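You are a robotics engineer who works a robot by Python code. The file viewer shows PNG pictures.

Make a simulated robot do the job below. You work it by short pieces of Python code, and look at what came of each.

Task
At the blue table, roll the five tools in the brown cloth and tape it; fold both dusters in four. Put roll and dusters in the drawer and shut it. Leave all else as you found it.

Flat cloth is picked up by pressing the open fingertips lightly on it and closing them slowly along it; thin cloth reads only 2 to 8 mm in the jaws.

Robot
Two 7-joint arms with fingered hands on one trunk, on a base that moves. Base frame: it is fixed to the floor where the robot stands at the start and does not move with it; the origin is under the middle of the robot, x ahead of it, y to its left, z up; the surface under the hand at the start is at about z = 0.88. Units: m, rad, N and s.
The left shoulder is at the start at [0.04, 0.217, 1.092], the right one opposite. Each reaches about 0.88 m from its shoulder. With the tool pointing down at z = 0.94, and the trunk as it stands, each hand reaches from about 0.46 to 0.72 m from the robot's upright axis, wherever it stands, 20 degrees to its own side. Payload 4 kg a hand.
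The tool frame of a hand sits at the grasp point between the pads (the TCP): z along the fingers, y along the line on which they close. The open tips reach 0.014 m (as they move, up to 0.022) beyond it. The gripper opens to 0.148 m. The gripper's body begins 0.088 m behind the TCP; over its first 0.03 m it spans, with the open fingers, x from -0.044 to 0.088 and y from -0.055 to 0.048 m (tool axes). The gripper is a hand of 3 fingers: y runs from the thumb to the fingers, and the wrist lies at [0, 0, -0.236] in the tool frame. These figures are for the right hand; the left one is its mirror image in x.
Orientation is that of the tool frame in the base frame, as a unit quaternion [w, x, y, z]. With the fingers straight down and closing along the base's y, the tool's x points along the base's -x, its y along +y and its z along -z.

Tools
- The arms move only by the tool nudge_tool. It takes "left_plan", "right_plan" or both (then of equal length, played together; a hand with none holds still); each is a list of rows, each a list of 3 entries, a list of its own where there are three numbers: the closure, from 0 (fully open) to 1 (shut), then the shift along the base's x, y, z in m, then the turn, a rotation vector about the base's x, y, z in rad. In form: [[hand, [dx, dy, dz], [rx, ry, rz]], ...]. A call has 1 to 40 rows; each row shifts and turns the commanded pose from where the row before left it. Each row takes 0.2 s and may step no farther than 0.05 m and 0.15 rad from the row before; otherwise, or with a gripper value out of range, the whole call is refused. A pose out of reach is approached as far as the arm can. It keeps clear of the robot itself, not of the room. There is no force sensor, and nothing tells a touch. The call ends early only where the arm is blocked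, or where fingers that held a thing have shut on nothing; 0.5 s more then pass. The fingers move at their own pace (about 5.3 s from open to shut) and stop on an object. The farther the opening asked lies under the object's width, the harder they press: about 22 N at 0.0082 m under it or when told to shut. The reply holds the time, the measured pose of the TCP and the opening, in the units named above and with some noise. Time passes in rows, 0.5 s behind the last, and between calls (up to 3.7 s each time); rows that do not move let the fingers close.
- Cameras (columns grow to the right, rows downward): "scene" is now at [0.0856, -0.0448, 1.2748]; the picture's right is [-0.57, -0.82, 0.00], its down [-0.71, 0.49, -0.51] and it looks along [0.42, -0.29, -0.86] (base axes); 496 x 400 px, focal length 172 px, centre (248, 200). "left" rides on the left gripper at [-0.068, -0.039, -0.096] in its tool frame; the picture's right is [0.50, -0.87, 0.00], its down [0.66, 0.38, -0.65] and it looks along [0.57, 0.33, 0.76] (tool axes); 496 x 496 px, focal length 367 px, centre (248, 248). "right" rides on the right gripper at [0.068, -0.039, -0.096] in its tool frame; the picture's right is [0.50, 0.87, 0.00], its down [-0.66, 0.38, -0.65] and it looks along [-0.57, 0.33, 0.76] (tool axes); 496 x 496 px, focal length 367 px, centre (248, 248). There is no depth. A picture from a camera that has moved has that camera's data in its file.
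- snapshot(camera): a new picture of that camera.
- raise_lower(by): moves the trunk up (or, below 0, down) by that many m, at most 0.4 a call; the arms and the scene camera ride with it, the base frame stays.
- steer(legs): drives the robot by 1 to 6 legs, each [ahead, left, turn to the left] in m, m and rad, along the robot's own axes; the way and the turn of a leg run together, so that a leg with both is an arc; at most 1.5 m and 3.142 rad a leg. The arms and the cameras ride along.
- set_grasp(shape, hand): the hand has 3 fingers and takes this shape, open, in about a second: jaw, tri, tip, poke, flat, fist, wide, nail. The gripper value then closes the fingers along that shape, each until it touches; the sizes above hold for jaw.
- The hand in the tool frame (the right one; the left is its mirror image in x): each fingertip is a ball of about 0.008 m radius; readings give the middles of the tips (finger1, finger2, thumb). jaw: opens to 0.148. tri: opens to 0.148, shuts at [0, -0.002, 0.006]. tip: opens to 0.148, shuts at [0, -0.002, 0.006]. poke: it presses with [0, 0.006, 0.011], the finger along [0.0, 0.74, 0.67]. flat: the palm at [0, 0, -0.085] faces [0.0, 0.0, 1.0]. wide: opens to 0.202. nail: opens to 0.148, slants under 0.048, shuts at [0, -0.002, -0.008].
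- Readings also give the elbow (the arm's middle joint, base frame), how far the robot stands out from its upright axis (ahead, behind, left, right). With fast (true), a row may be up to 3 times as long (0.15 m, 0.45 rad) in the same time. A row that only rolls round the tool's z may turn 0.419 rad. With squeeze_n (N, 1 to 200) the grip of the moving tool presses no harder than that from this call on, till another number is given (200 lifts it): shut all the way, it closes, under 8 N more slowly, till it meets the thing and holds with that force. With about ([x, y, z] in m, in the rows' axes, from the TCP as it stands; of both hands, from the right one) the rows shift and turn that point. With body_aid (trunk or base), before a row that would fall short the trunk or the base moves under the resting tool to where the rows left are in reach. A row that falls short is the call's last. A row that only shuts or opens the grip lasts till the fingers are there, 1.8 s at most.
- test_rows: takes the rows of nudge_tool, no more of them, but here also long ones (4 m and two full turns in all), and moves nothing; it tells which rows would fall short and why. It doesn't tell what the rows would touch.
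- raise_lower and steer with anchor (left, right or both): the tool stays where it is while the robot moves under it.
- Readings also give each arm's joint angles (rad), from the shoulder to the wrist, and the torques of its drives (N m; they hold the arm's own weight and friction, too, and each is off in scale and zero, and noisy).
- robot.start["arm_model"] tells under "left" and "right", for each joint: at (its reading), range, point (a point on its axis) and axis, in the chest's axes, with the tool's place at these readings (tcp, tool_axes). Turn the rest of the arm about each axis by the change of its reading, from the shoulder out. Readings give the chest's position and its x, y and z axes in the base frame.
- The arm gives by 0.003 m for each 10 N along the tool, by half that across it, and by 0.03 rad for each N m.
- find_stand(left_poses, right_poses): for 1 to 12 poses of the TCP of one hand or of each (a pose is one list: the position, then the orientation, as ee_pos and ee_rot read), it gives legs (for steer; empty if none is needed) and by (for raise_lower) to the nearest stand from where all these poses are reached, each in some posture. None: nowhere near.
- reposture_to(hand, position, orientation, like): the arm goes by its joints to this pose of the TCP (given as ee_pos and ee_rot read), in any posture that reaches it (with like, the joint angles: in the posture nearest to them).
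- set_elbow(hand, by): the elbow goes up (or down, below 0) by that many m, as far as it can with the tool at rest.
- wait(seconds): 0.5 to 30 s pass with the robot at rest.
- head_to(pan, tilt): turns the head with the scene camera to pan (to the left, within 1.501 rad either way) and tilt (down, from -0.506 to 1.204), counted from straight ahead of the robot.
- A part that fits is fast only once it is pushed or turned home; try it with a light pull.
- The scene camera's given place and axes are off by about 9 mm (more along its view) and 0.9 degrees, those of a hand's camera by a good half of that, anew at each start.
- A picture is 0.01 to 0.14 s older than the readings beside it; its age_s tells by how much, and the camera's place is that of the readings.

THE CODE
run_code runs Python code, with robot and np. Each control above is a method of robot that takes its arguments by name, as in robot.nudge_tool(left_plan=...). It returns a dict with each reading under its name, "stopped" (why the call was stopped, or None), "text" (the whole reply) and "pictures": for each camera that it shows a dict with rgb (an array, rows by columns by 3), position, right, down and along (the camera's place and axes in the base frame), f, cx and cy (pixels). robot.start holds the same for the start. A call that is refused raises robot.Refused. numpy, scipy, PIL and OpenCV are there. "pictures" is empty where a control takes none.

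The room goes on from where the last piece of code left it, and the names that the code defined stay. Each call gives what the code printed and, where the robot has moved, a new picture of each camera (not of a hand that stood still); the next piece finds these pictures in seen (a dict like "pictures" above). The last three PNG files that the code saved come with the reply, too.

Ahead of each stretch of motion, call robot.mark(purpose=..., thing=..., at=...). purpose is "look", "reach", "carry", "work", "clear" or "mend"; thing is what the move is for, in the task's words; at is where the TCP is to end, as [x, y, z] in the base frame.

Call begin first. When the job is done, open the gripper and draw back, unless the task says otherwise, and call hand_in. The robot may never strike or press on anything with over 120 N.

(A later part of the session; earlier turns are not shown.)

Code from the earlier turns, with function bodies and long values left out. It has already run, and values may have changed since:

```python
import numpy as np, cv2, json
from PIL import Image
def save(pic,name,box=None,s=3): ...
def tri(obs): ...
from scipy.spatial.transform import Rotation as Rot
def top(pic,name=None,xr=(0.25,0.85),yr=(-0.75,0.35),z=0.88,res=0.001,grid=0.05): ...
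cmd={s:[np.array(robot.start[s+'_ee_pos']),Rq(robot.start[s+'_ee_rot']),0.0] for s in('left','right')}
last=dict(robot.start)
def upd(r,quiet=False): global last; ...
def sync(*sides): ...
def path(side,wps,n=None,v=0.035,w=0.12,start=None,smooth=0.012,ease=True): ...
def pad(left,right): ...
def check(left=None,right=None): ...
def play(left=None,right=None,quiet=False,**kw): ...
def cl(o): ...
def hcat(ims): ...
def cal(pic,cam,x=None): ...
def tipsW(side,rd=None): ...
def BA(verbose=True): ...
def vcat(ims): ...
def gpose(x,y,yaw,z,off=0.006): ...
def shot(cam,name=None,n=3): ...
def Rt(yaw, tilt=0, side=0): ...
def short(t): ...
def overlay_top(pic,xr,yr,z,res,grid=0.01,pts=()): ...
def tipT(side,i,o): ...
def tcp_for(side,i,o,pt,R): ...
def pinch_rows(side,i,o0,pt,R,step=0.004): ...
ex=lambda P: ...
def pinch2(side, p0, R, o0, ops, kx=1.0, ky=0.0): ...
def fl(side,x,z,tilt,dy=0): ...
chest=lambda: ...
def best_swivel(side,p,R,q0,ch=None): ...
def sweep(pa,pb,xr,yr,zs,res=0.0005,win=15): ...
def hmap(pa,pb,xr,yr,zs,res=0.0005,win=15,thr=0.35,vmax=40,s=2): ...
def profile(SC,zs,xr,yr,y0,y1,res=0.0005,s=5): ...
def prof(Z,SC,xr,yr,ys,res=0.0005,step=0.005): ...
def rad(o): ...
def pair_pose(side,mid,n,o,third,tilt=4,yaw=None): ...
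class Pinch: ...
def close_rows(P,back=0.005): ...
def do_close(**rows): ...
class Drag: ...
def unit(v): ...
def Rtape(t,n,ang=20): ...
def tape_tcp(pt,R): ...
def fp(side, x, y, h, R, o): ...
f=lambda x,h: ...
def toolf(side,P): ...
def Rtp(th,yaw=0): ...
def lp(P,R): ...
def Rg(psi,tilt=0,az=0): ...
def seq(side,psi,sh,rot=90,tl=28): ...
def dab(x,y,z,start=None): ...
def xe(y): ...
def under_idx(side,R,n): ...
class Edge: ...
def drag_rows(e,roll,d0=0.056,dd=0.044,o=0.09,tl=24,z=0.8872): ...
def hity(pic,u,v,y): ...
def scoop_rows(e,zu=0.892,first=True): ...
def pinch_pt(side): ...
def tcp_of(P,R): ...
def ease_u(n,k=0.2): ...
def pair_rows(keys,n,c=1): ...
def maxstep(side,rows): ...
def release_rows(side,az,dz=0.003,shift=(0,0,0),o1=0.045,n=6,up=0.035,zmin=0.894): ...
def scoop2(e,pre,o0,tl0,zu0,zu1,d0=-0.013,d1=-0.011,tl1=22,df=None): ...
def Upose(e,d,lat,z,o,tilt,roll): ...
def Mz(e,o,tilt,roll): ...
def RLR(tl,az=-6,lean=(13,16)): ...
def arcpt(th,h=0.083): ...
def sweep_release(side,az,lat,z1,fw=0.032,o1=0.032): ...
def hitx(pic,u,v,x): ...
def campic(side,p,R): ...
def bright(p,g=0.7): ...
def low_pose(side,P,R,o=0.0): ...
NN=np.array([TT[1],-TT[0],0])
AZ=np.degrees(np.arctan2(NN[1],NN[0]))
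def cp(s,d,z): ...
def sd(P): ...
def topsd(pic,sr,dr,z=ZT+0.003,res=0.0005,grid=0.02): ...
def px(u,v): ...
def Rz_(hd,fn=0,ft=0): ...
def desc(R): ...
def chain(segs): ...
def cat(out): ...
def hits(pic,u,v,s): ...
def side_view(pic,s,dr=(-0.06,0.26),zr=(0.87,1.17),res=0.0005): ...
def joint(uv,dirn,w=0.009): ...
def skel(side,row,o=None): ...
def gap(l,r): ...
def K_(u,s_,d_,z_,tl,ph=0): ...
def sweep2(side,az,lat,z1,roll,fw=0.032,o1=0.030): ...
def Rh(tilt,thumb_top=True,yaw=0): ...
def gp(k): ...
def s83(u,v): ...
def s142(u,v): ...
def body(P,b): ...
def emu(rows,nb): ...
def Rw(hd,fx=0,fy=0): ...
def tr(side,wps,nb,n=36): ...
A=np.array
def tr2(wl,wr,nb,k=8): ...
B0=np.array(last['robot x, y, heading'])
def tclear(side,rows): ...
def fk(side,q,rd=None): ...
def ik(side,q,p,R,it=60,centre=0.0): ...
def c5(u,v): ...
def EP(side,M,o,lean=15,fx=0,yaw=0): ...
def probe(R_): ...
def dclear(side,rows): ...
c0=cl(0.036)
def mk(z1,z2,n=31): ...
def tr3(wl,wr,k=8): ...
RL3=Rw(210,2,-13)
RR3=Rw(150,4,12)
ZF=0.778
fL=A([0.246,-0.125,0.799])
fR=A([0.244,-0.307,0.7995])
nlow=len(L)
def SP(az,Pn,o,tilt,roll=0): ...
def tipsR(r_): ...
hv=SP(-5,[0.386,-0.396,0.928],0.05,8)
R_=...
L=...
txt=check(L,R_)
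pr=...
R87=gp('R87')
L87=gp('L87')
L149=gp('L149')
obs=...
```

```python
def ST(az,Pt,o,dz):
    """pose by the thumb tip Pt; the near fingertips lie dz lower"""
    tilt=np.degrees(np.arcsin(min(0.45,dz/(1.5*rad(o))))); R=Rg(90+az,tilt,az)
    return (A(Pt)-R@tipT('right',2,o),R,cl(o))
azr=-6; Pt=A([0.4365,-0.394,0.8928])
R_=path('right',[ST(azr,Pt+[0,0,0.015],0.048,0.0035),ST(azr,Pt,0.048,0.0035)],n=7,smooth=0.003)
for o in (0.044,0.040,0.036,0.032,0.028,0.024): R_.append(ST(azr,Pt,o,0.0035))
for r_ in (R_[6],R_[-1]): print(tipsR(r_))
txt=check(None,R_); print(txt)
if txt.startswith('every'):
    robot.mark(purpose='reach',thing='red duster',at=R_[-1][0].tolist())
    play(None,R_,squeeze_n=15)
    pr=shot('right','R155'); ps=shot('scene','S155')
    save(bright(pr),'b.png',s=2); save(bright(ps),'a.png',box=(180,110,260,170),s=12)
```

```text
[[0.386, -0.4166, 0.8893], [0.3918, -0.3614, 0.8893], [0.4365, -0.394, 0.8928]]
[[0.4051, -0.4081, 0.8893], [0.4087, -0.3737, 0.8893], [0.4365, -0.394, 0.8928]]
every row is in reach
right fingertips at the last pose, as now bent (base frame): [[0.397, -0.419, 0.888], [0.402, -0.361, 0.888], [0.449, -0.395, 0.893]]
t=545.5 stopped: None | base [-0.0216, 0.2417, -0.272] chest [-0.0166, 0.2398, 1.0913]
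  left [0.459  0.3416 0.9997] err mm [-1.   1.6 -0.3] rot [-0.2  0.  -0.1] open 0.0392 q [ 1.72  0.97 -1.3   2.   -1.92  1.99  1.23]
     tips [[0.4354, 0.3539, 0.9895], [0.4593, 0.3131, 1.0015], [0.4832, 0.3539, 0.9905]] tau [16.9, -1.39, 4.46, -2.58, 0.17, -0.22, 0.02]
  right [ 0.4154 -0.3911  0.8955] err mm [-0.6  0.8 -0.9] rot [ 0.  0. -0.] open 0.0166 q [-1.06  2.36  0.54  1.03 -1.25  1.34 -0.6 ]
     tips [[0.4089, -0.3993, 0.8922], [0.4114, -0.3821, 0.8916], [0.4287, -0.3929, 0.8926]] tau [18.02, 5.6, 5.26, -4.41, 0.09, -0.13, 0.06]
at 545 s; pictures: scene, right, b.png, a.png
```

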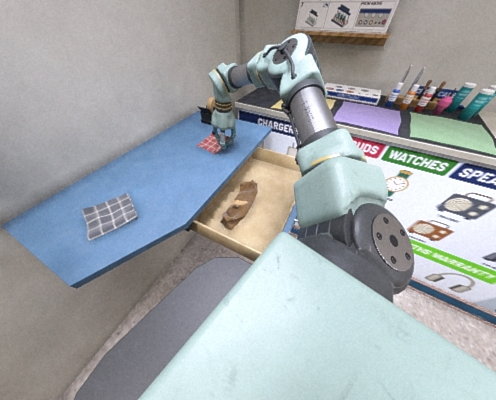

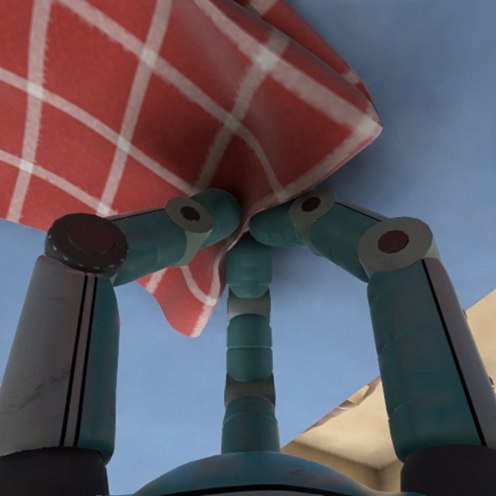

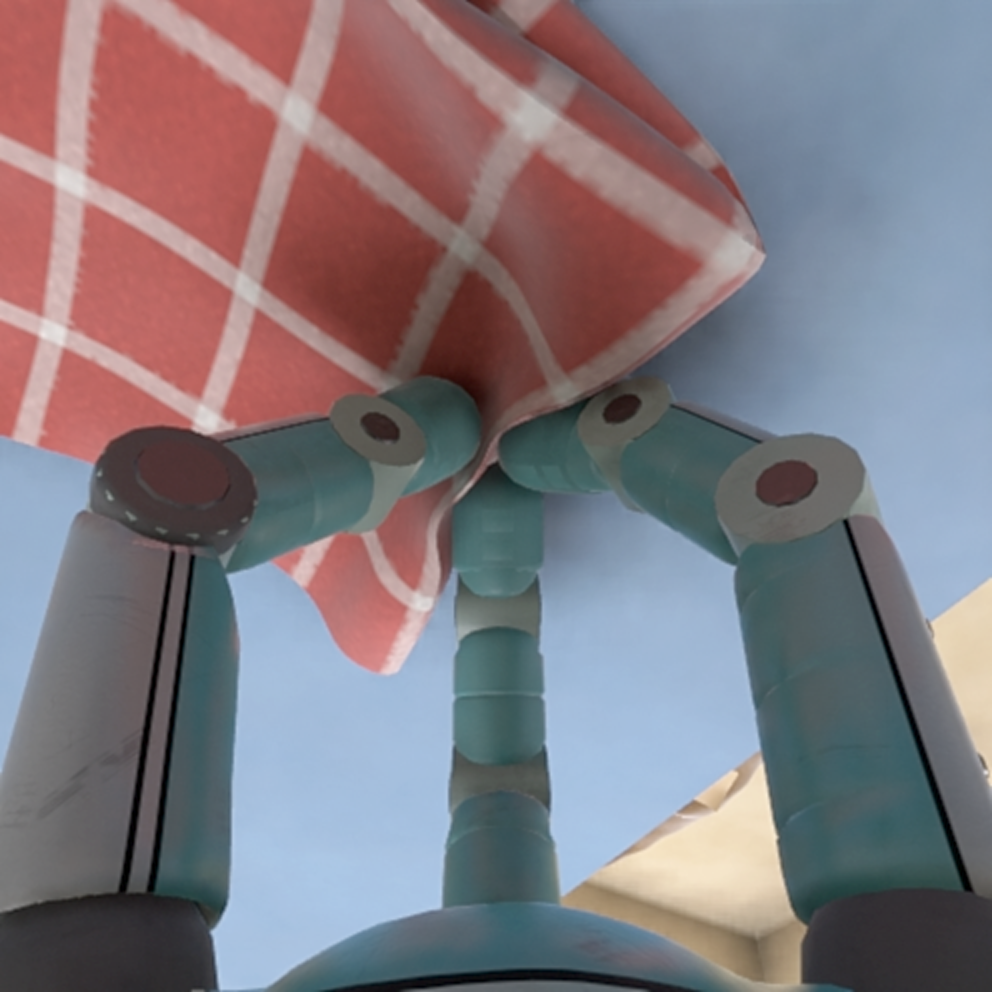

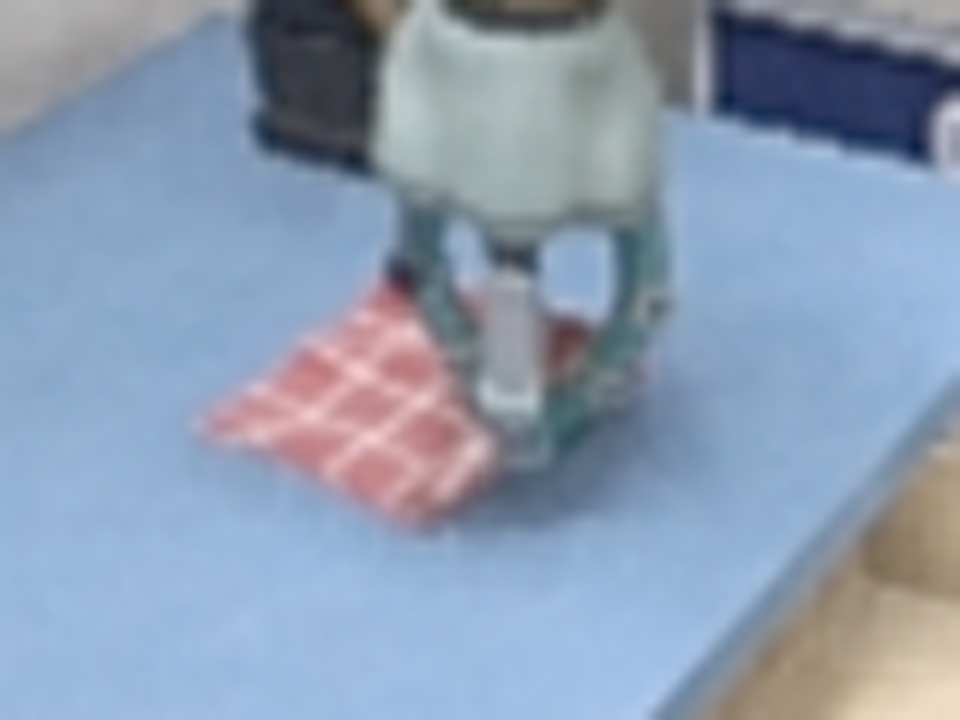

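```python
p_,R__,_=cmd['right']
R_=[(p_+[0.001,0,-0.001],R__,1)]*4
RR4=Rg(90-4,4,-4)
R_+=path('right',[(p_+[0.004,0,0.04],RR4,1),(A([0.43,-0.397,1.015]),RR4,1)],n=14,start=R_[-1])
txt=check(None,R_); print(txt)
if txt.startswith('every'):
    robot.mark(purpose='carry',thing='red duster',at=R_[-1][0].tolist())
    play(None,R_,squeeze_n=15)
    pr=shot('right','R156'); ps=shot('scene','S156'); pl=shot('left','L156')
    save(bright(pr),'b.png',s=2); save(hcat([bright(ps)[80:170,180:260],bright(pl)[380:470,170:290]]),'a.png',s=8)
```

```text
every row is in reach
right fingertips at the last pose, as now bent (base frame): [[0.424, -0.404, 1.011], [0.425, -0.387, 1.011], [0.442, -0.397, 1.011]]
t=550.2 stopped: None | base [-0.0216, 0.2417, -0.272] chest [-0.0163, 0.2399, 1.0913]
  left [0.459  0.3417 0.9996] err mm [-1.   1.7 -0.4] rot [-0.2  0.  -0.1] open 0.0392 q [ 1.72  0.97 -1.3   2.   -1.92  1.99  1.23]
     tips [[0.4354, 0.354, 0.9894], [0.4593, 0.3132, 1.0014], [0.4832, 0.354, 0.9904]] tau [16.55, -1.5, 4.77, -2.29, 0.2, -0.13, 0.01]
  right [ 0.4294 -0.3963  1.014 ] err mm [-0.6  0.7 -1. ] rot [0.1 0.1 0.2] open 0.013 q [-1.02  2.55  0.46  0.61 -1.23  1.81 -1.03]
     tips [[0.4248, -0.4027, 1.011], [0.4256, -0.3887, 1.011], [0.4392, -0.3967, 1.0112]] tau [19.57, 5.39, 3.16, -5.72, 0.06, -0.1, 0.07]
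at 551 s; pictures: scene, right, b.png, a.png
```

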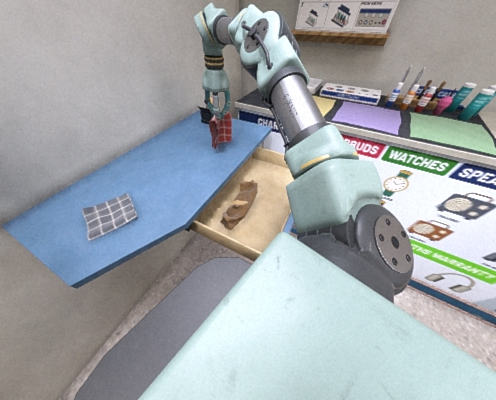

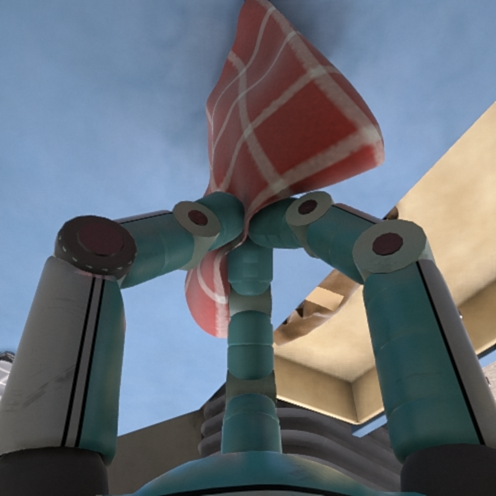

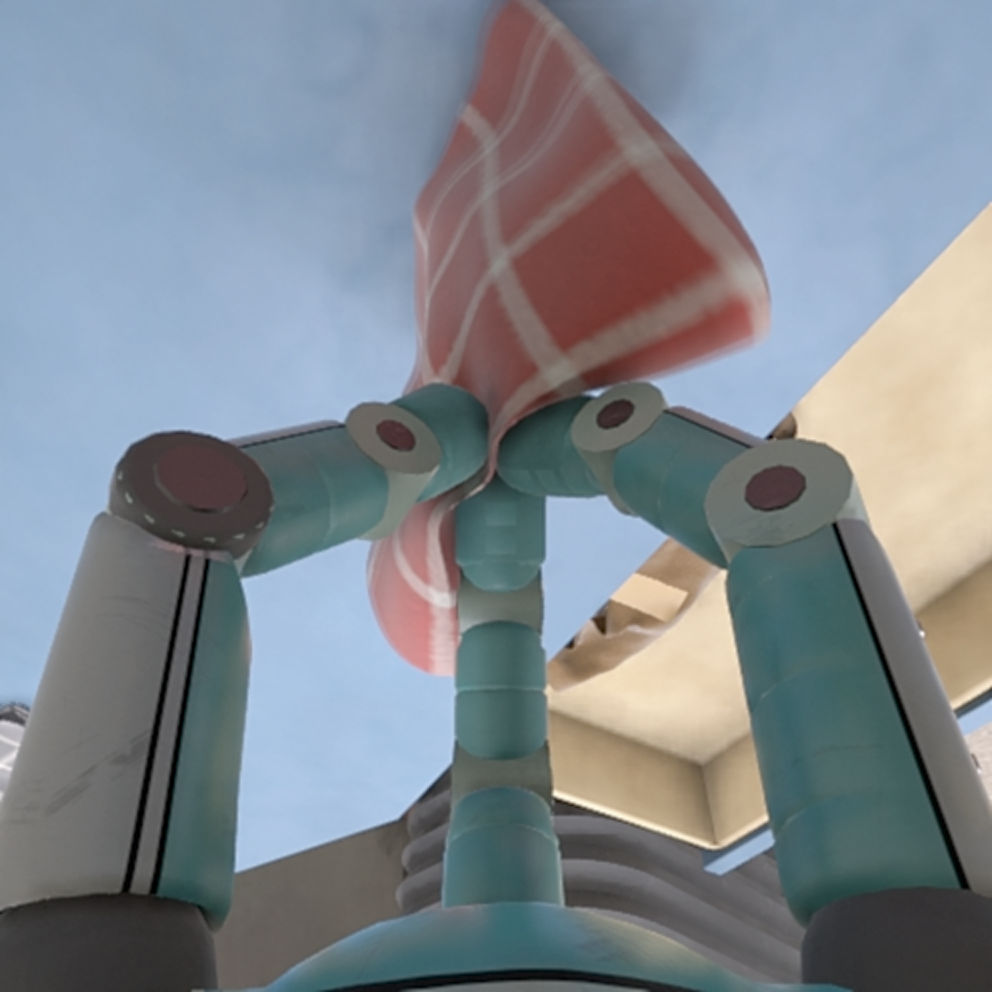

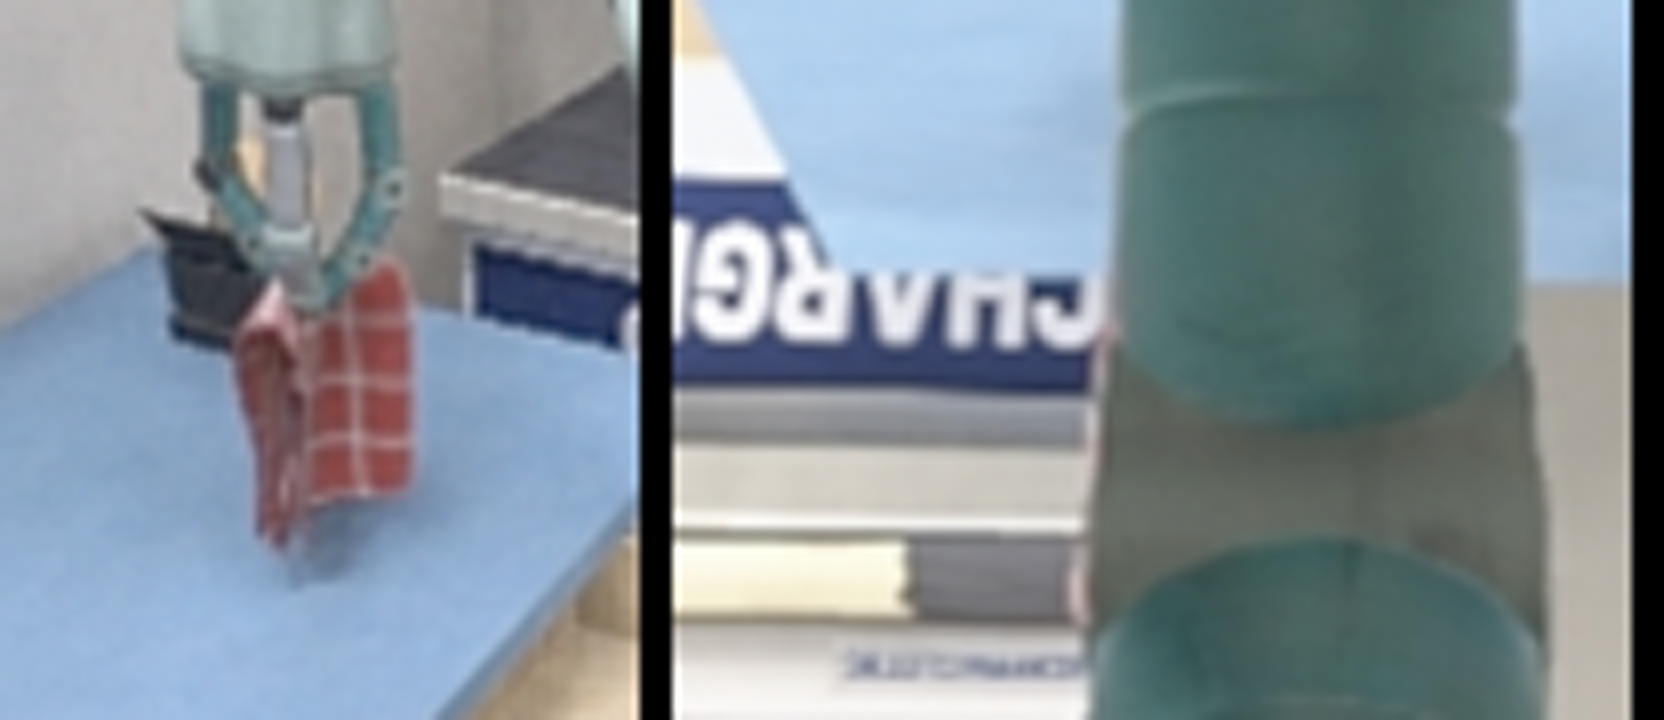

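```python
def RT(tl,az=-2): return Rg(90+az,tl,az)
yy=-0.428
R_=path('right',[(A([0.30,yy+0.004,1.02]),RT(4),1),(A([0.268,yy,0.985]),RT(4),1),(A([0.268,yy,0.905]),RT(6),1)],n=22,smooth=0.012)
R_+=path('right',[(A([0.235,yy,0.876]),RT(12),1),(A([0.185,yy,0.836]),RT(20),1),(A([0.146,yy,0.799]),RT(26),1)],n=16,start=R_[-1],smooth=0.012)
print(tclear('right',R_),dclear('right',R_),maxstep('right',R_)); txt=check(None,R_); print(txt)
if txt.startswith('every'):
    robot.mark(purpose='carry',thing='red duster',at=R_[-1][0].tolist())
    play(None,R_); print(last['right_elbow'])
    pr=shot('right','R157'); ps=shot('scene','S157')
    save(bright(pr),'b.png',s=2); save(bright(ps),'a.png',box=(210,120,330,240),s=8)
```

```text
0.024 0.0079 (np.float64(0.015), np.float64(0.03))
every row is in reach
right fingertips at the last pose, as now bent (base frame): [[0.143, -0.433, 0.794], [0.142, -0.42, 0.793], [0.156, -0.428, 0.799]]
t=560.2 stopped: None | base [-0.0216, 0.2417, -0.273] chest [-0.0183, 0.2395, 1.0909]
  left [0.4587 0.341  0.9998] err mm [-1.3  1.  -0.2] rot [-0.1 -0.  -0. ] open 0.0392 q [ 1.72  0.97 -1.3   2.   -1.92  1.99  1.22]
     tips [[0.4351, 0.3533, 0.9896], [0.459, 0.3125, 1.0015], [0.4829, 0.3534, 0.9907]] tau [17.19, -1.48, 3.8, -2.78, 0.06, -0.1, -0.07]
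  right [ 0.1448 -0.4269  0.798 ] err mm [-1.2  1.1 -1. ] rot [-0.   0.4  0.3] open 0.0104 q [ 0.47  1.88 -1.1   1.77 -1.24  0.6  -0.71]
     tips [[0.1418, -0.4335, 0.7937], [0.1429, -0.4197, 0.793], [0.155, -0.427, 0.799]] tau [4.01, 15.49, 7.03, -1.94, 0.25, -0.12, -0.03]
[-0.16, -0.314, 1.174]
at 560 s; pictures: scene, right, b.png, a.png
```

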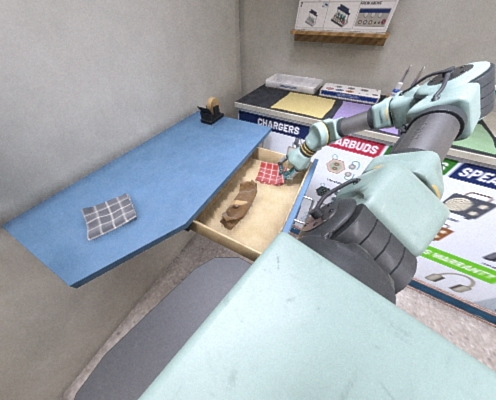

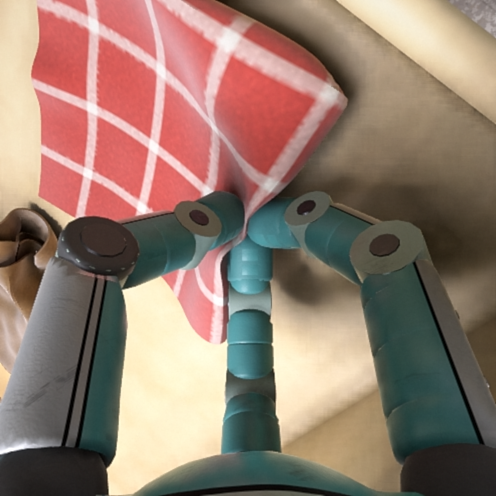

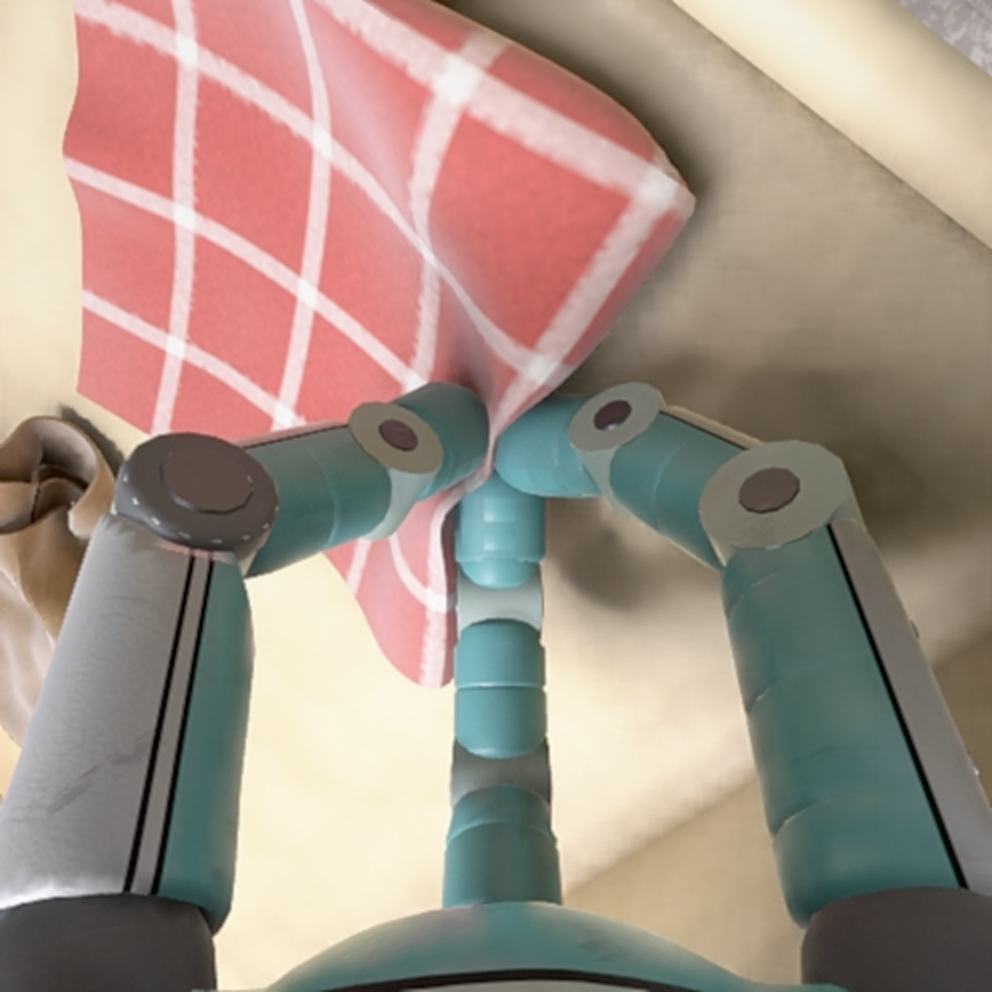

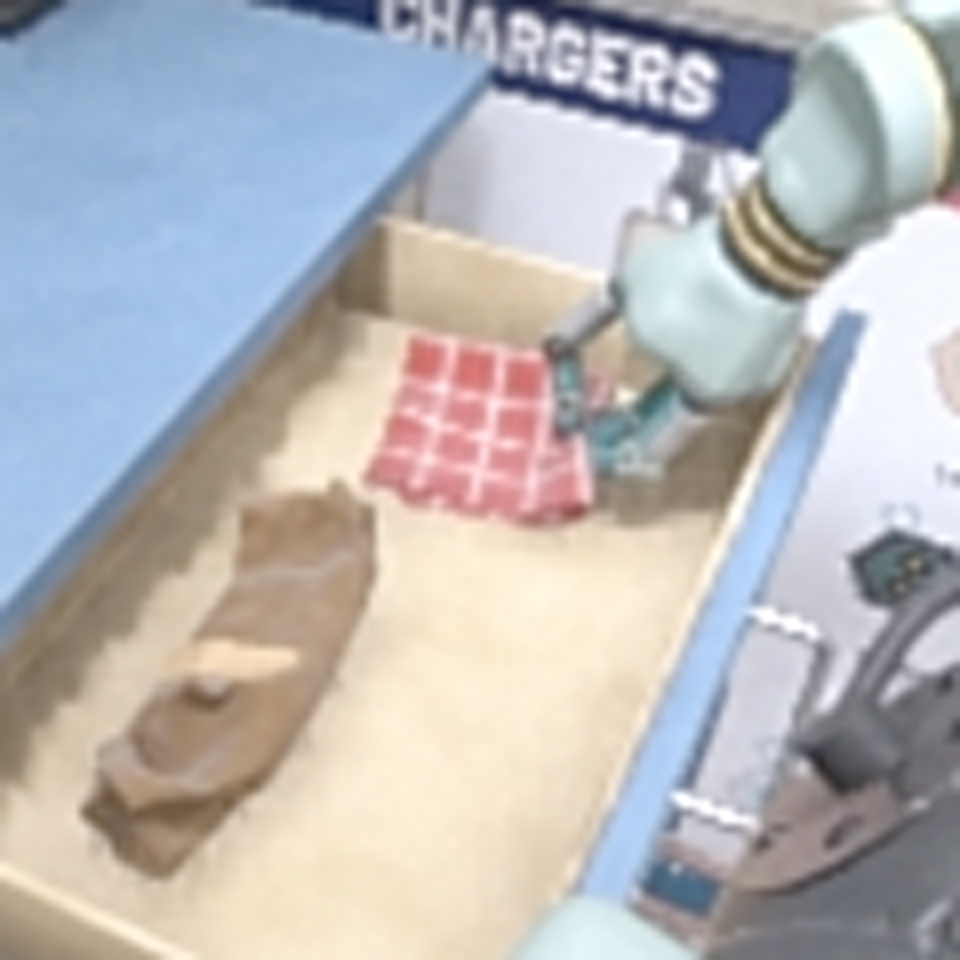

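```python
R_=[SP(-2,[0.141-0.016*f_,yy,0.7945],o,26) for f_,o in ((0.15,0.014),(0.4,0.021),(0.7,0.028),(1,0.035),(1,0.036))]
R_+=path('right',[(R_[-1][0]+[-0.002,0,0.04],RT(24),cl(0.036)),(A([0.20,-0.40,1.0]),Rw(170,15,5),cl(0.048))],n=14,start=R_[-1],smooth=0.02)
print(tclear('right',R_),dclear('right',R_),maxstep('right',R_)); txt=check(None,R_); print(txt)
if txt.startswith('every'):
    robot.mark(purpose='clear',thing='red duster',at=R_[-1][0].tolist())
    play(None,R_); print(last['right_elbow'])
    pr=shot('right','R158'); ps=shot('scene','S158')
    save(bright(pr),'b.png',s=2); save(bright(ps),'a.png',box=(210,120,330,240),s=8)
    Image.fromarray(hcat([bright(top(q_,None,xr=(0.05,0.33),yr=(-0.53,-0.28),z=ZF+0.008,res=0.0005,grid=0.02)) for q_ in (pr,ps)])).save('c.png')
```

```text
0.106 0.0029 (np.float64(0.019), np.float64(0.027))
every row is in reach
right fingertips at the last pose, as now bent (base frame): [[0.195, -0.405, 0.995], [0.197, -0.392, 0.996], [0.21, -0.401, 0.998]]
t=564.8 stopped: None | base [-0.0216, 0.2417, -0.272] chest [-0.0179, 0.2397, 1.0909]
  left [0.4587 0.3413 0.9998] err mm [-1.3  1.3 -0.2] rot [-0.1 -0.  -0. ] open 0.0392 q [ 1.72  0.97 -1.3   2.   -1.92  1.99  1.23]
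     tips [[0.4351, 0.3536, 0.9896], [0.459, 0.3128, 1.0015], [0.4829, 0.3537, 0.9907]] tau [16.76, -1.32, 4.3, -1.79, 0.12, -0.1, -0.08]
  right [ 0.1997 -0.4     0.9995] err mm [-0.3  0.  -0.5] rot [0.  0.2 0. ] open 0.0457 q [ 0.05  2.12 -0.31  1.61 -1.2   1.34 -0.67]
     tips [[0.1814, -0.4226, 0.9865], [0.19, -0.3702, 0.9934], [0.2316, -0.4053, 1.0019]] tau [6.57, 16.21, 7.11, -4.63, 0.45, 0.01, -0.03]
[-0.106, -0.287, 1.276]
at 565 s; pictures: scene, right, b.png, a.png, c.png
```

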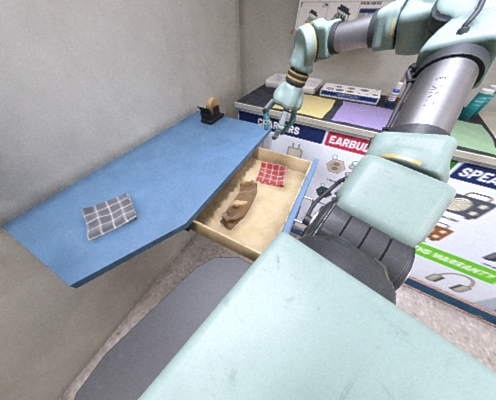

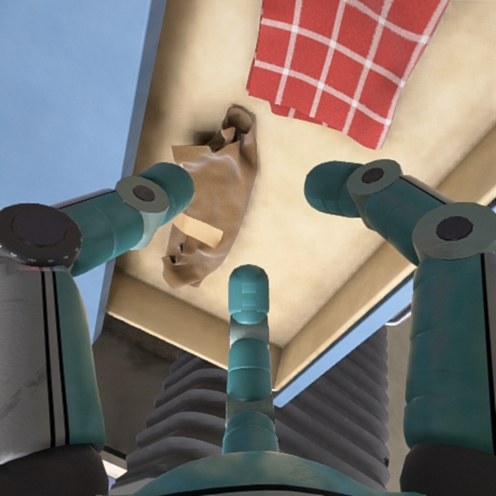

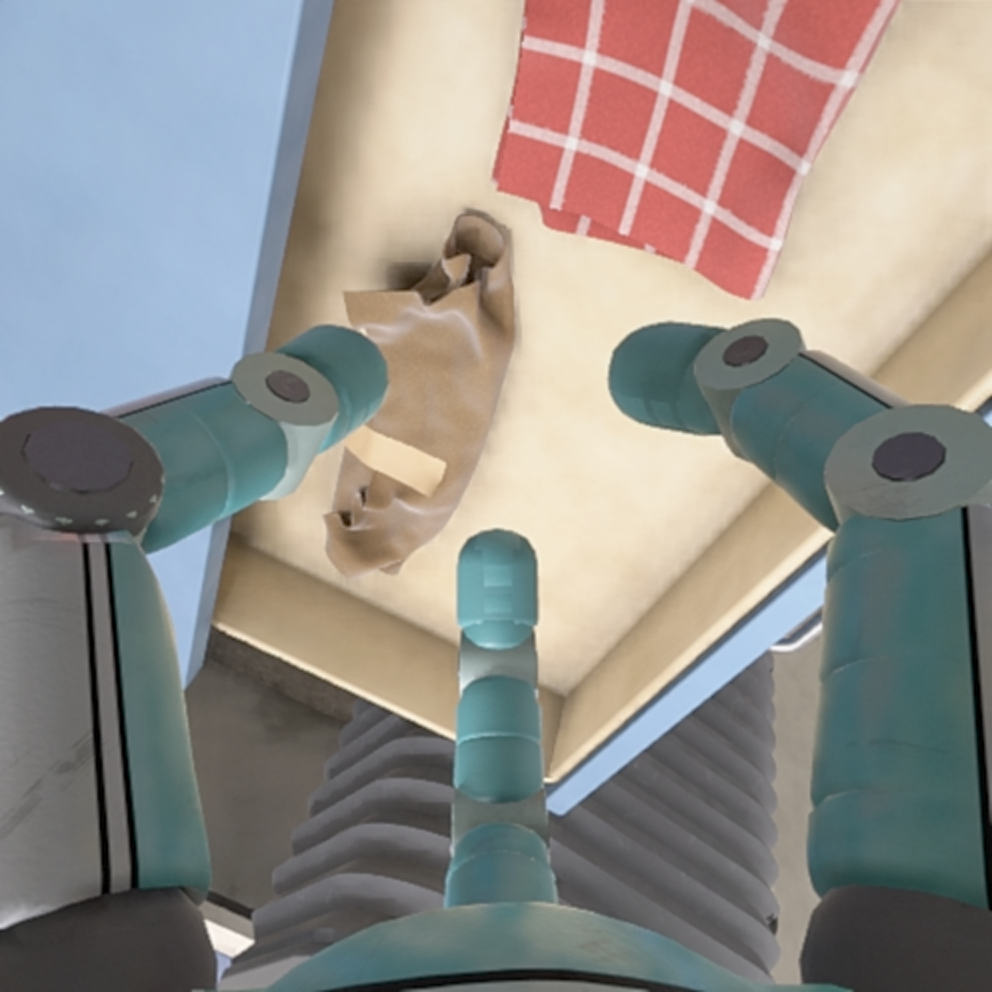

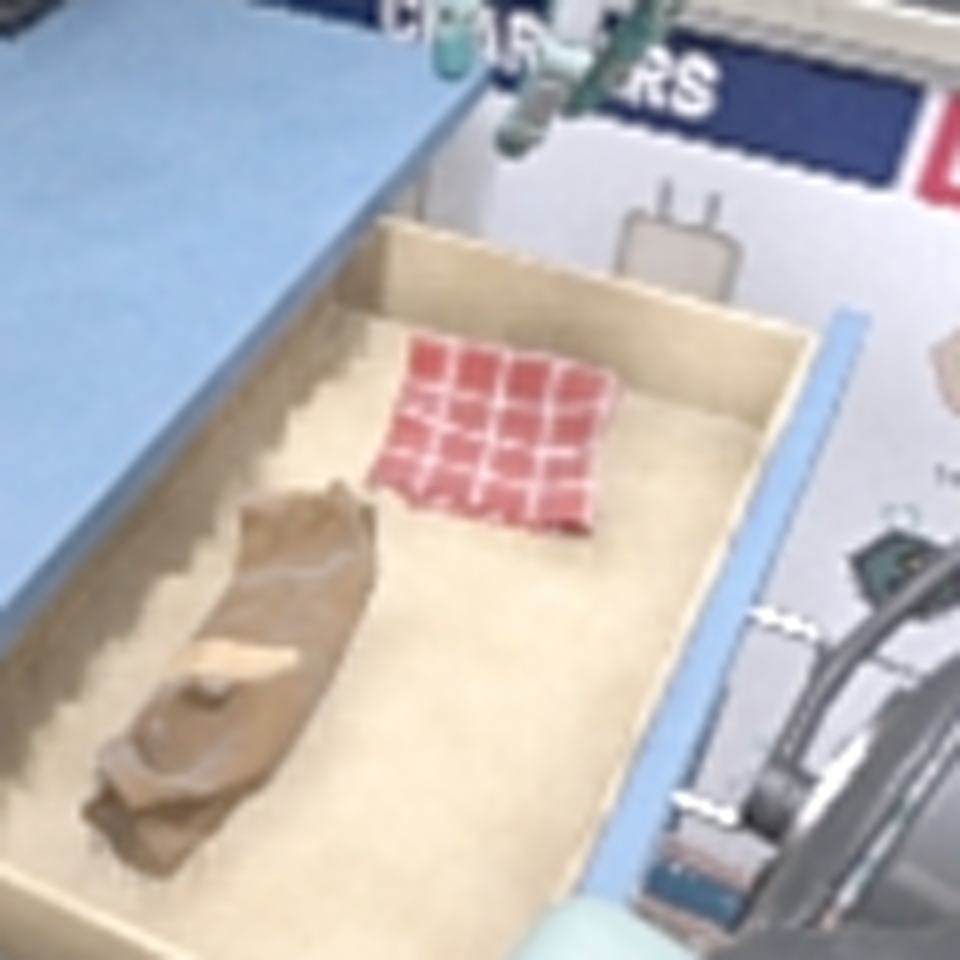

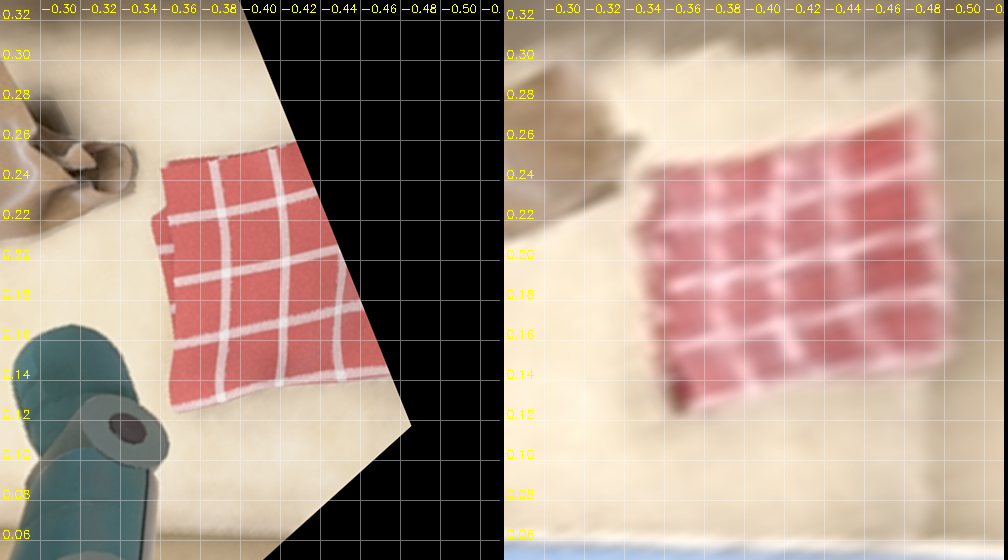

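```python
pr=shot('right','R159',n=8); ps=shot('scene','S159',n=10)
save(bright(pr,0.8),'a1.png',box=(230,50,400,160),s=7)
save(bright(ps,0.8),'a2.png',box=(248,155,296,195),s=22)
```

```text
at 565 s; pictures: a1.png, a2.png
```

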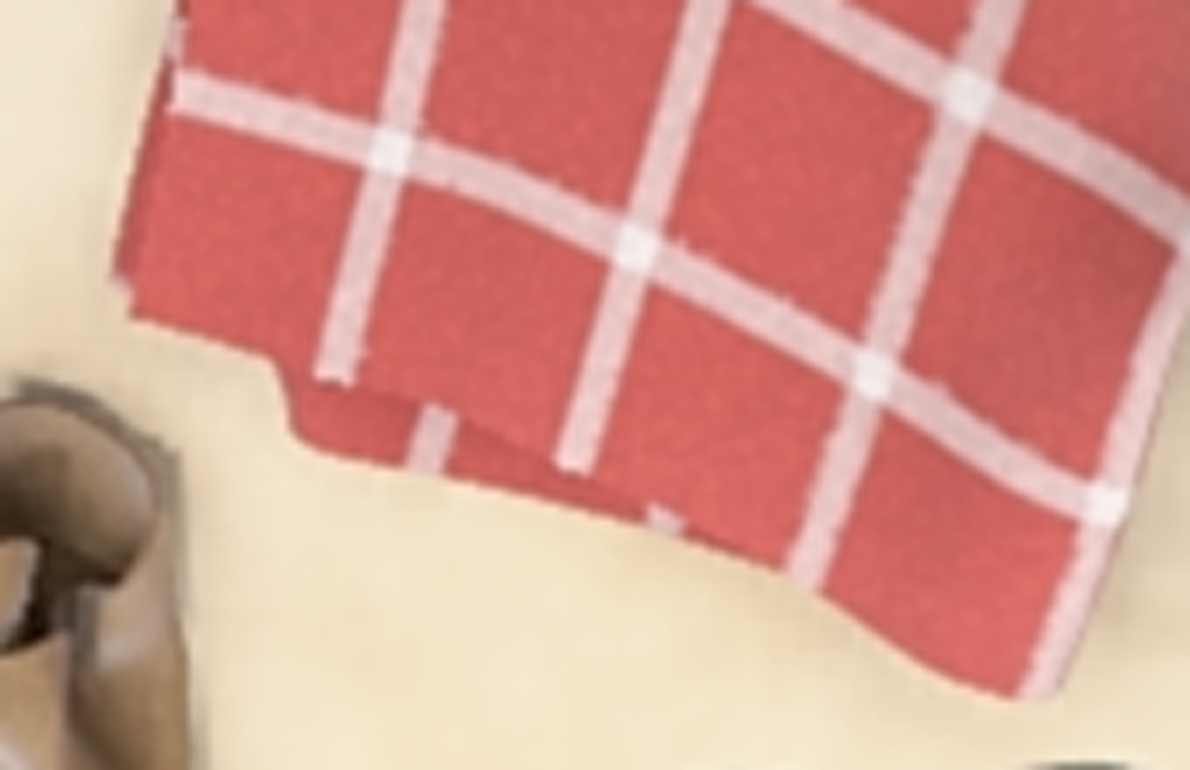

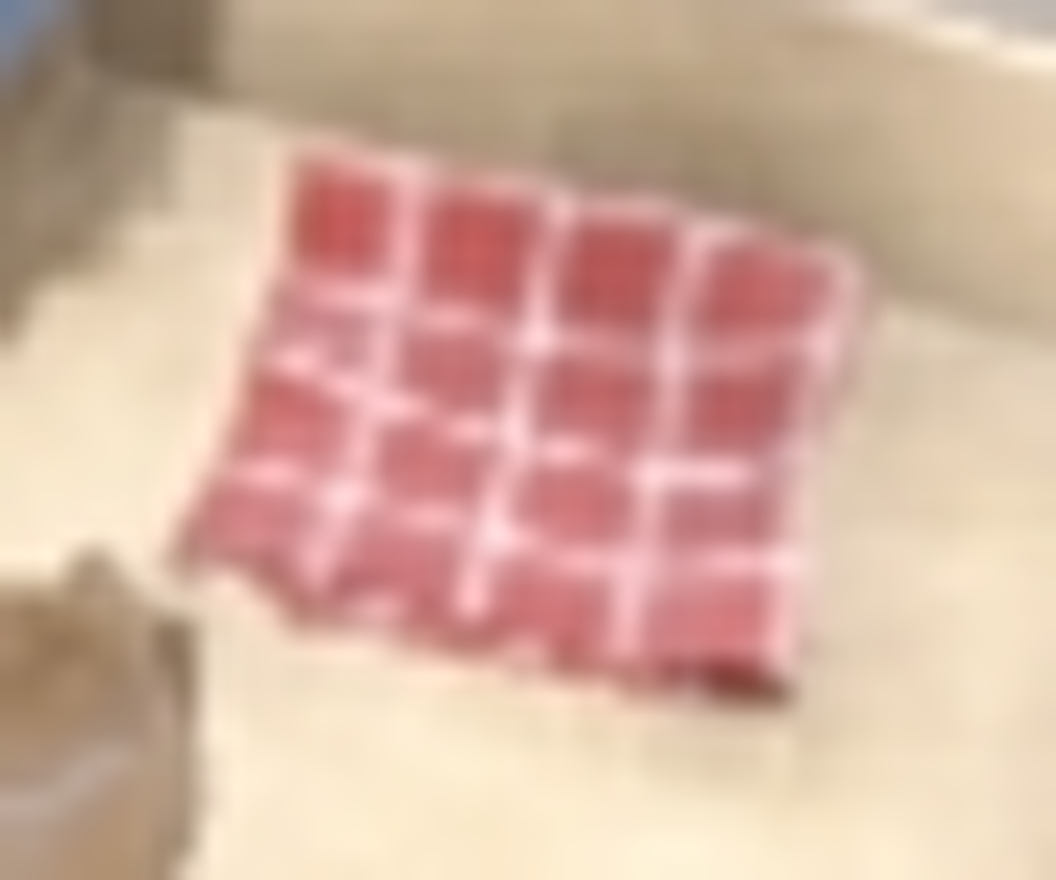

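```python
azg=AZ+3
hg=SP(azg,cp(0.163,0.075,0.975),0.048,8)
qa=A(last['right_joint angles'])
for q_ in ([1.8,0.15,-1.7,1.6,-1.8,1.6,0.3],[1.6,0.2,-1.5,1.6,-1.8,1.6,0.3]):
    qb,e,el=ik('right',q_,hg[0],hg[1],it=60,centre=0.0); print(qb.round(2),e,el.round(2))
    for t in np.linspace(0,1,9):
        p_,R__,Ps,As=fk('right',qa*(1-t)+qb*t); print('  ',round(t,2),p_.round(3),R__[:,2].round(2),Ps[3].round(2),skel('right',(p_,R__,cl(0.05)))[0][:,2].min().round(3))
print(gap(cmd['left'],hg))
print(tr('right',[(A([0.35,-0.15,1.02]),Rw(160,10,5),c0),hg,SP(azg,cp(0.163,0.10,0.889),0.01,10)],B0))
```

```text
[ 1.96  0.2  -1.75  1.52 -1.88  1.79  0.89] 2.2214949079689463e-16 [ 0.27 -0.11  1.23]
   0.0 [ 0.197 -0.398  1.003] [ 0.26  0.08 -0.96] [-0.11 -0.29  1.28] 0.99
   0.12 [ 0.185 -0.389  0.938] [ 0.33  0.24 -0.91] [-0.14 -0.32  1.19] 0.919
   0.25 [ 0.218 -0.346  0.877] [ 0.36  0.41 -0.84] [-0.12 -0.33  1.11] 0.855
   0.38 [ 0.281 -0.274  0.843] [ 0.32  0.56 -0.76] [-0.07 -0.34  1.05] 0.821
   0.5 [ 0.35  -0.186  0.841] [ 0.22  0.65 -0.73] [ 0.02 -0.33  1.01] 0.82
   0.62 [ 0.407 -0.094  0.864] [ 0.09  0.64 -0.77] [ 0.11 -0.3   1.02] 0.846
   0.75 [ 0.443 -0.01   0.9  ] [ 0.    0.51 -0.86] [ 0.2  -0.26  1.07] 0.886
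   0.88 [0.464 0.056 0.94 ] [ 0.01  0.26 -0.96] [ 0.25 -0.19  1.14] 0.929
   1.0 [0.477 0.098 0.983] [ 0.13 -0.06 -0.99] [ 0.27 -0.11  1.23] 0.975
[ 1.9   0.21 -1.66  1.52 -1.98  1.88  0.86] 1.388495336820773e-16 [ 0.28 -0.11  1.21]
   0.0 [ 0.197 -0.398  1.003] [ 0.26  0.08 -0.96] [-0.11 -0.29  1.28] 0.99
   0.12 [ 0.184 -0.39   0.938] [ 0.32  0.24 -0.92] [-0.14 -0.32  1.19] 0.92
   0.25 [ 0.215 -0.348  0.878] [ 0.35  0.41 -0.85] [-0.12 -0.33  1.11] 0.856
   0.38 [ 0.275 -0.279  0.842] [ 0.3   0.55 -0.78] [-0.07 -0.34  1.05] 0.82
   0.5 [ 0.343 -0.194  0.838] [ 0.2   0.63 -0.75] [ 0.02 -0.33  1.01] 0.818
   0.62 [ 0.401 -0.104  0.859] [ 0.08  0.62 -0.78] [ 0.11 -0.3   1.02] 0.842
   0.75 [ 0.441 -0.02   0.896] [-0.    0.49 -0.87] [ 0.19 -0.26  1.06] 0.882
   0.88 [0.463 0.049 0.938] [ 0.01  0.25 -0.97] [ 0.25 -0.19  1.13] 0.927
   1.0 [0.477 0.098 0.983] [ 0.13 -0.06 -0.99] [ 0.28 -0.11  1.21] 0.975
0.1167
right hand would fall short: row 25, 26, 27, 28, 29, 30, 31, 33, 36 (row 25: joint 1, 2 at its end (1 is at the shoulder); short by 0.015 m and 0.017 rad; another posture of the arm reaches the last pose; with body_aid the robot l
at 565 s; pictures: scene
```

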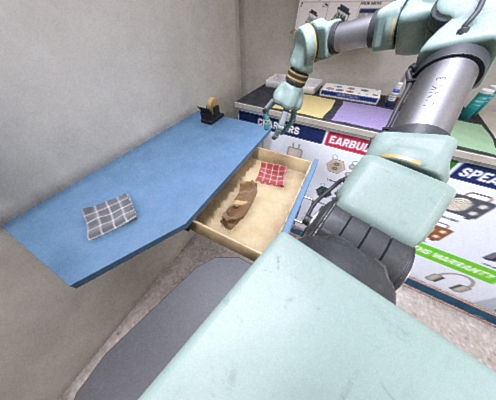

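```python
def up(w_,h): return [(p+[0,0,h],R,c) for p,R,c in w_]
Pg=cp(0.163,0.129,0.8935)
def RY(tl,yw=-2): return Rg(180+yw,tl,90+yw)
seq=[(A([0.35,-0.15,1.0]),Rw(160,10,5),c0),SP(azg,cp(0.163,0.08,0.93),0.048,6),ST(azg,Pg,0.048,0.0035),ST(azg,Pg+NN*0.004,0.02,0.0035),(cp(0.163,0.12,1.025),Rg(90+azg,8,azg),1),
     (A([0.3,-0.12,1.025]),Rw(210,5,0),1),(A([0.133,-0.2,1.0]),RY(6),1),(A([0.133,-0.2,0.9]),RY(6),1),(A([0.133,-0.325,0.798]),RY(26),1)]
for h in (0.04,0.07,0.1):
    sv=list(cmd['right']); rows=[]; st=cmd['right']
    for w_ in up(seq,h):
        rows+=path('right',[w_],n=4,smooth=0,ease=False,start=st); st=w_
    print(h,check(None,rows).split('\n')[0][:300])
```

```text
0.04 right hand would fall short: row 7, 8, 9, 10, 11, 12, 13, 14, 15, 16, 17, 18, 19, 20, 21, 22 (row 7: joint 1, 2 at its end (1 is at the shoulder); short by 0.063 m and 0.035 rad; another posture of the arm reaches the last pose; with body_aid the robot looks for a place from which the rows are in re
0.07 right hand would fall short: row 7, 8, 9, 10, 11, 12, 13, 14, 15, 16, 17, 18, 19, 20, 21, 22 (row 7: joint 1, 2 at its end (1 is at the shoulder); short by 0.066 m and 0.035 rad; another posture of the arm reaches the last pose; with body_aid the robot looks for a place from which the rows are in re
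0.1 right hand would fall short: row 7, 8, 9, 10, 11, 12, 13, 14, 15, 16, 17, 18, 19, 20, 21, 22 (row 7: joint 2 at its end (1 is at the shoulder); short by 0.072 m and 0.035 rad; another posture of the arm reaches the last pose; with body_aid the robot looks for a place from which the rows are in reach
at 565 s; pictures: scene
```

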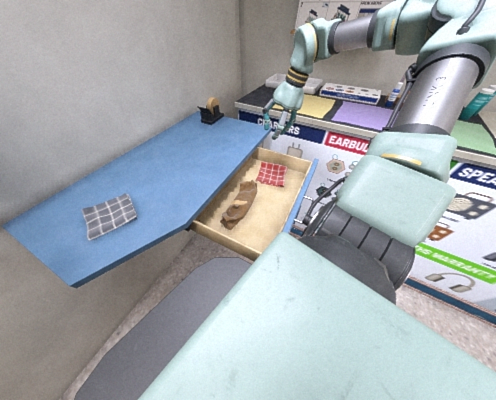

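```python
def quat(R): x,y,z,w_=Rot.from_matrix(R).as_quat(); return [float(w_),float(x),float(y),float(z)]
hg=SP(azg,cp(0.163,0.07,0.995),0.048,8)
robot.mark(purpose='reach',thing='grey duster',at=hg[0].tolist())
try:
    r=robot.reposture_to(hand='right',position=hg[0].tolist(),orientation=quat(hg[1]),like=[1.9,0.21,-1.66,1.52,-1.98,1.88,0.86])
    cmd['right']=[hg[0],hg[1],cmd['right'][2]]; upd(r); sync('right'); print(r['text'][-300:])
except robot.Refused as e: print('refused',e)
```

```text
t=570.4 stopped: None | base [-0.0216, 0.2417, -0.272] chest [-0.0159, 0.2415, 1.0908]
  left [0.4593 0.3429 0.9993] err mm [-0.7  2.9 -0.7] rot [-0.2  0.  -0.1] open 0.0392 q [ 1.73  0.97 -1.3   2.   -1.92  1.99  1.23]
     tips [[0.4357, 0.3552, 0.9891], [0.4596, 0.3144, 1.0011], [0.4835, 0.3552, 0.9901]] tau [17.15, -0.95, 4.21, -2.14, 0.09, -0.08, -0.08]
  right [0.4725 0.1009 1.0032] err mm [0.1 0.3 0. ] rot [-0.1 -0.2  0.2] open 0.0457 q [ 1.94  0.21 -1.64  1.54 -1.98  1.92  0.86]
     tips [[0.4474, 0.083, 0.995], [0.4698, 0.1317, 0.9951], [0.5021, 0.0876, 1.0024]] tau [18.36, 1.66, 7.43, -2.22, -0.11, -0.07, 0.07]
3, 1.222]
trunk travel left (down, up): [-0.262, 0.244]
robot x, y, heading: [-0.0216, 0.2417, -0.272]
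stands out: [0.58, 0.28, 0.58, 0.32]
chest position: [-0.0159, 0.2415, 1.0908]
chest axes: [[0.9639, -0.2664, -0.0045], [0.2664, 0.9639, -0.0013], [0.0047, 0.0, 1.0]]
head pan, tilt: [-0.85, 0.852]
at 570 s; pictures: scene, right
```

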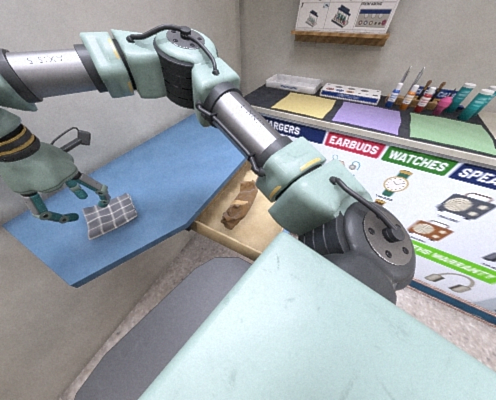

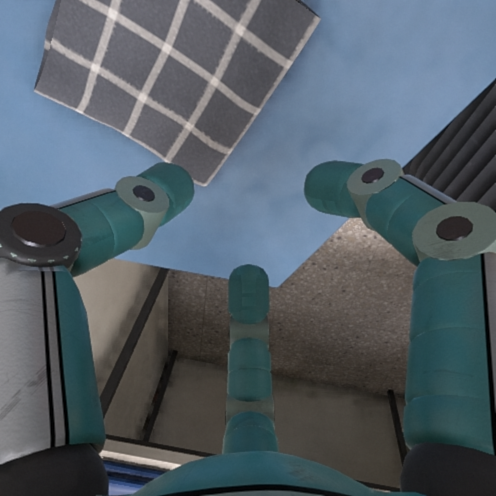

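```python
pr=shot('right','R160'); pl=shot('left','L160'); ps=shot('scene','S160')
save(hcat([topsd(q_,(0.07,0.26),(0.06,0.25),z=0.889) for q_ in (pr,pl,ps)]),'c.png',s=1.6)
save(hcat([bright(pr)[0:200,20:330],bright(pl)[230:350,250:420]]),'a.png',s=4)
print(sd(pr['position']),sd(pl['position']))
seq=[ST(azg,Pg,0.048,0.0035),ST(azg,Pg+NN*0.004,0.02,0.0035),(cp(0.163,0.12,1.025),Rg(90+azg,8,azg),1),
     (A([0.3,-0.12,1.025]),Rw(210,5,0),1),(A([0.133,-0.2,1.0]),RY(6),1),(A([0.133,-0.2,0.9]),RY(6),1),(A([0.133,-0.325,0.798]),RY(26),1)]
rows=[]; st=cmd['right']
for w_ in seq: rows+=path('right',[w_],n=5,smooth=0,ease=False,start=st); st=w_
print(check(None,rows).split('\n')[0][:400])
```

```text
[0.0946 0.1156 1.1112] [ 0.4571 -0.0838  1.0687]
every row is in reach
at 570 s; pictures: scene, c.png, a.png
```

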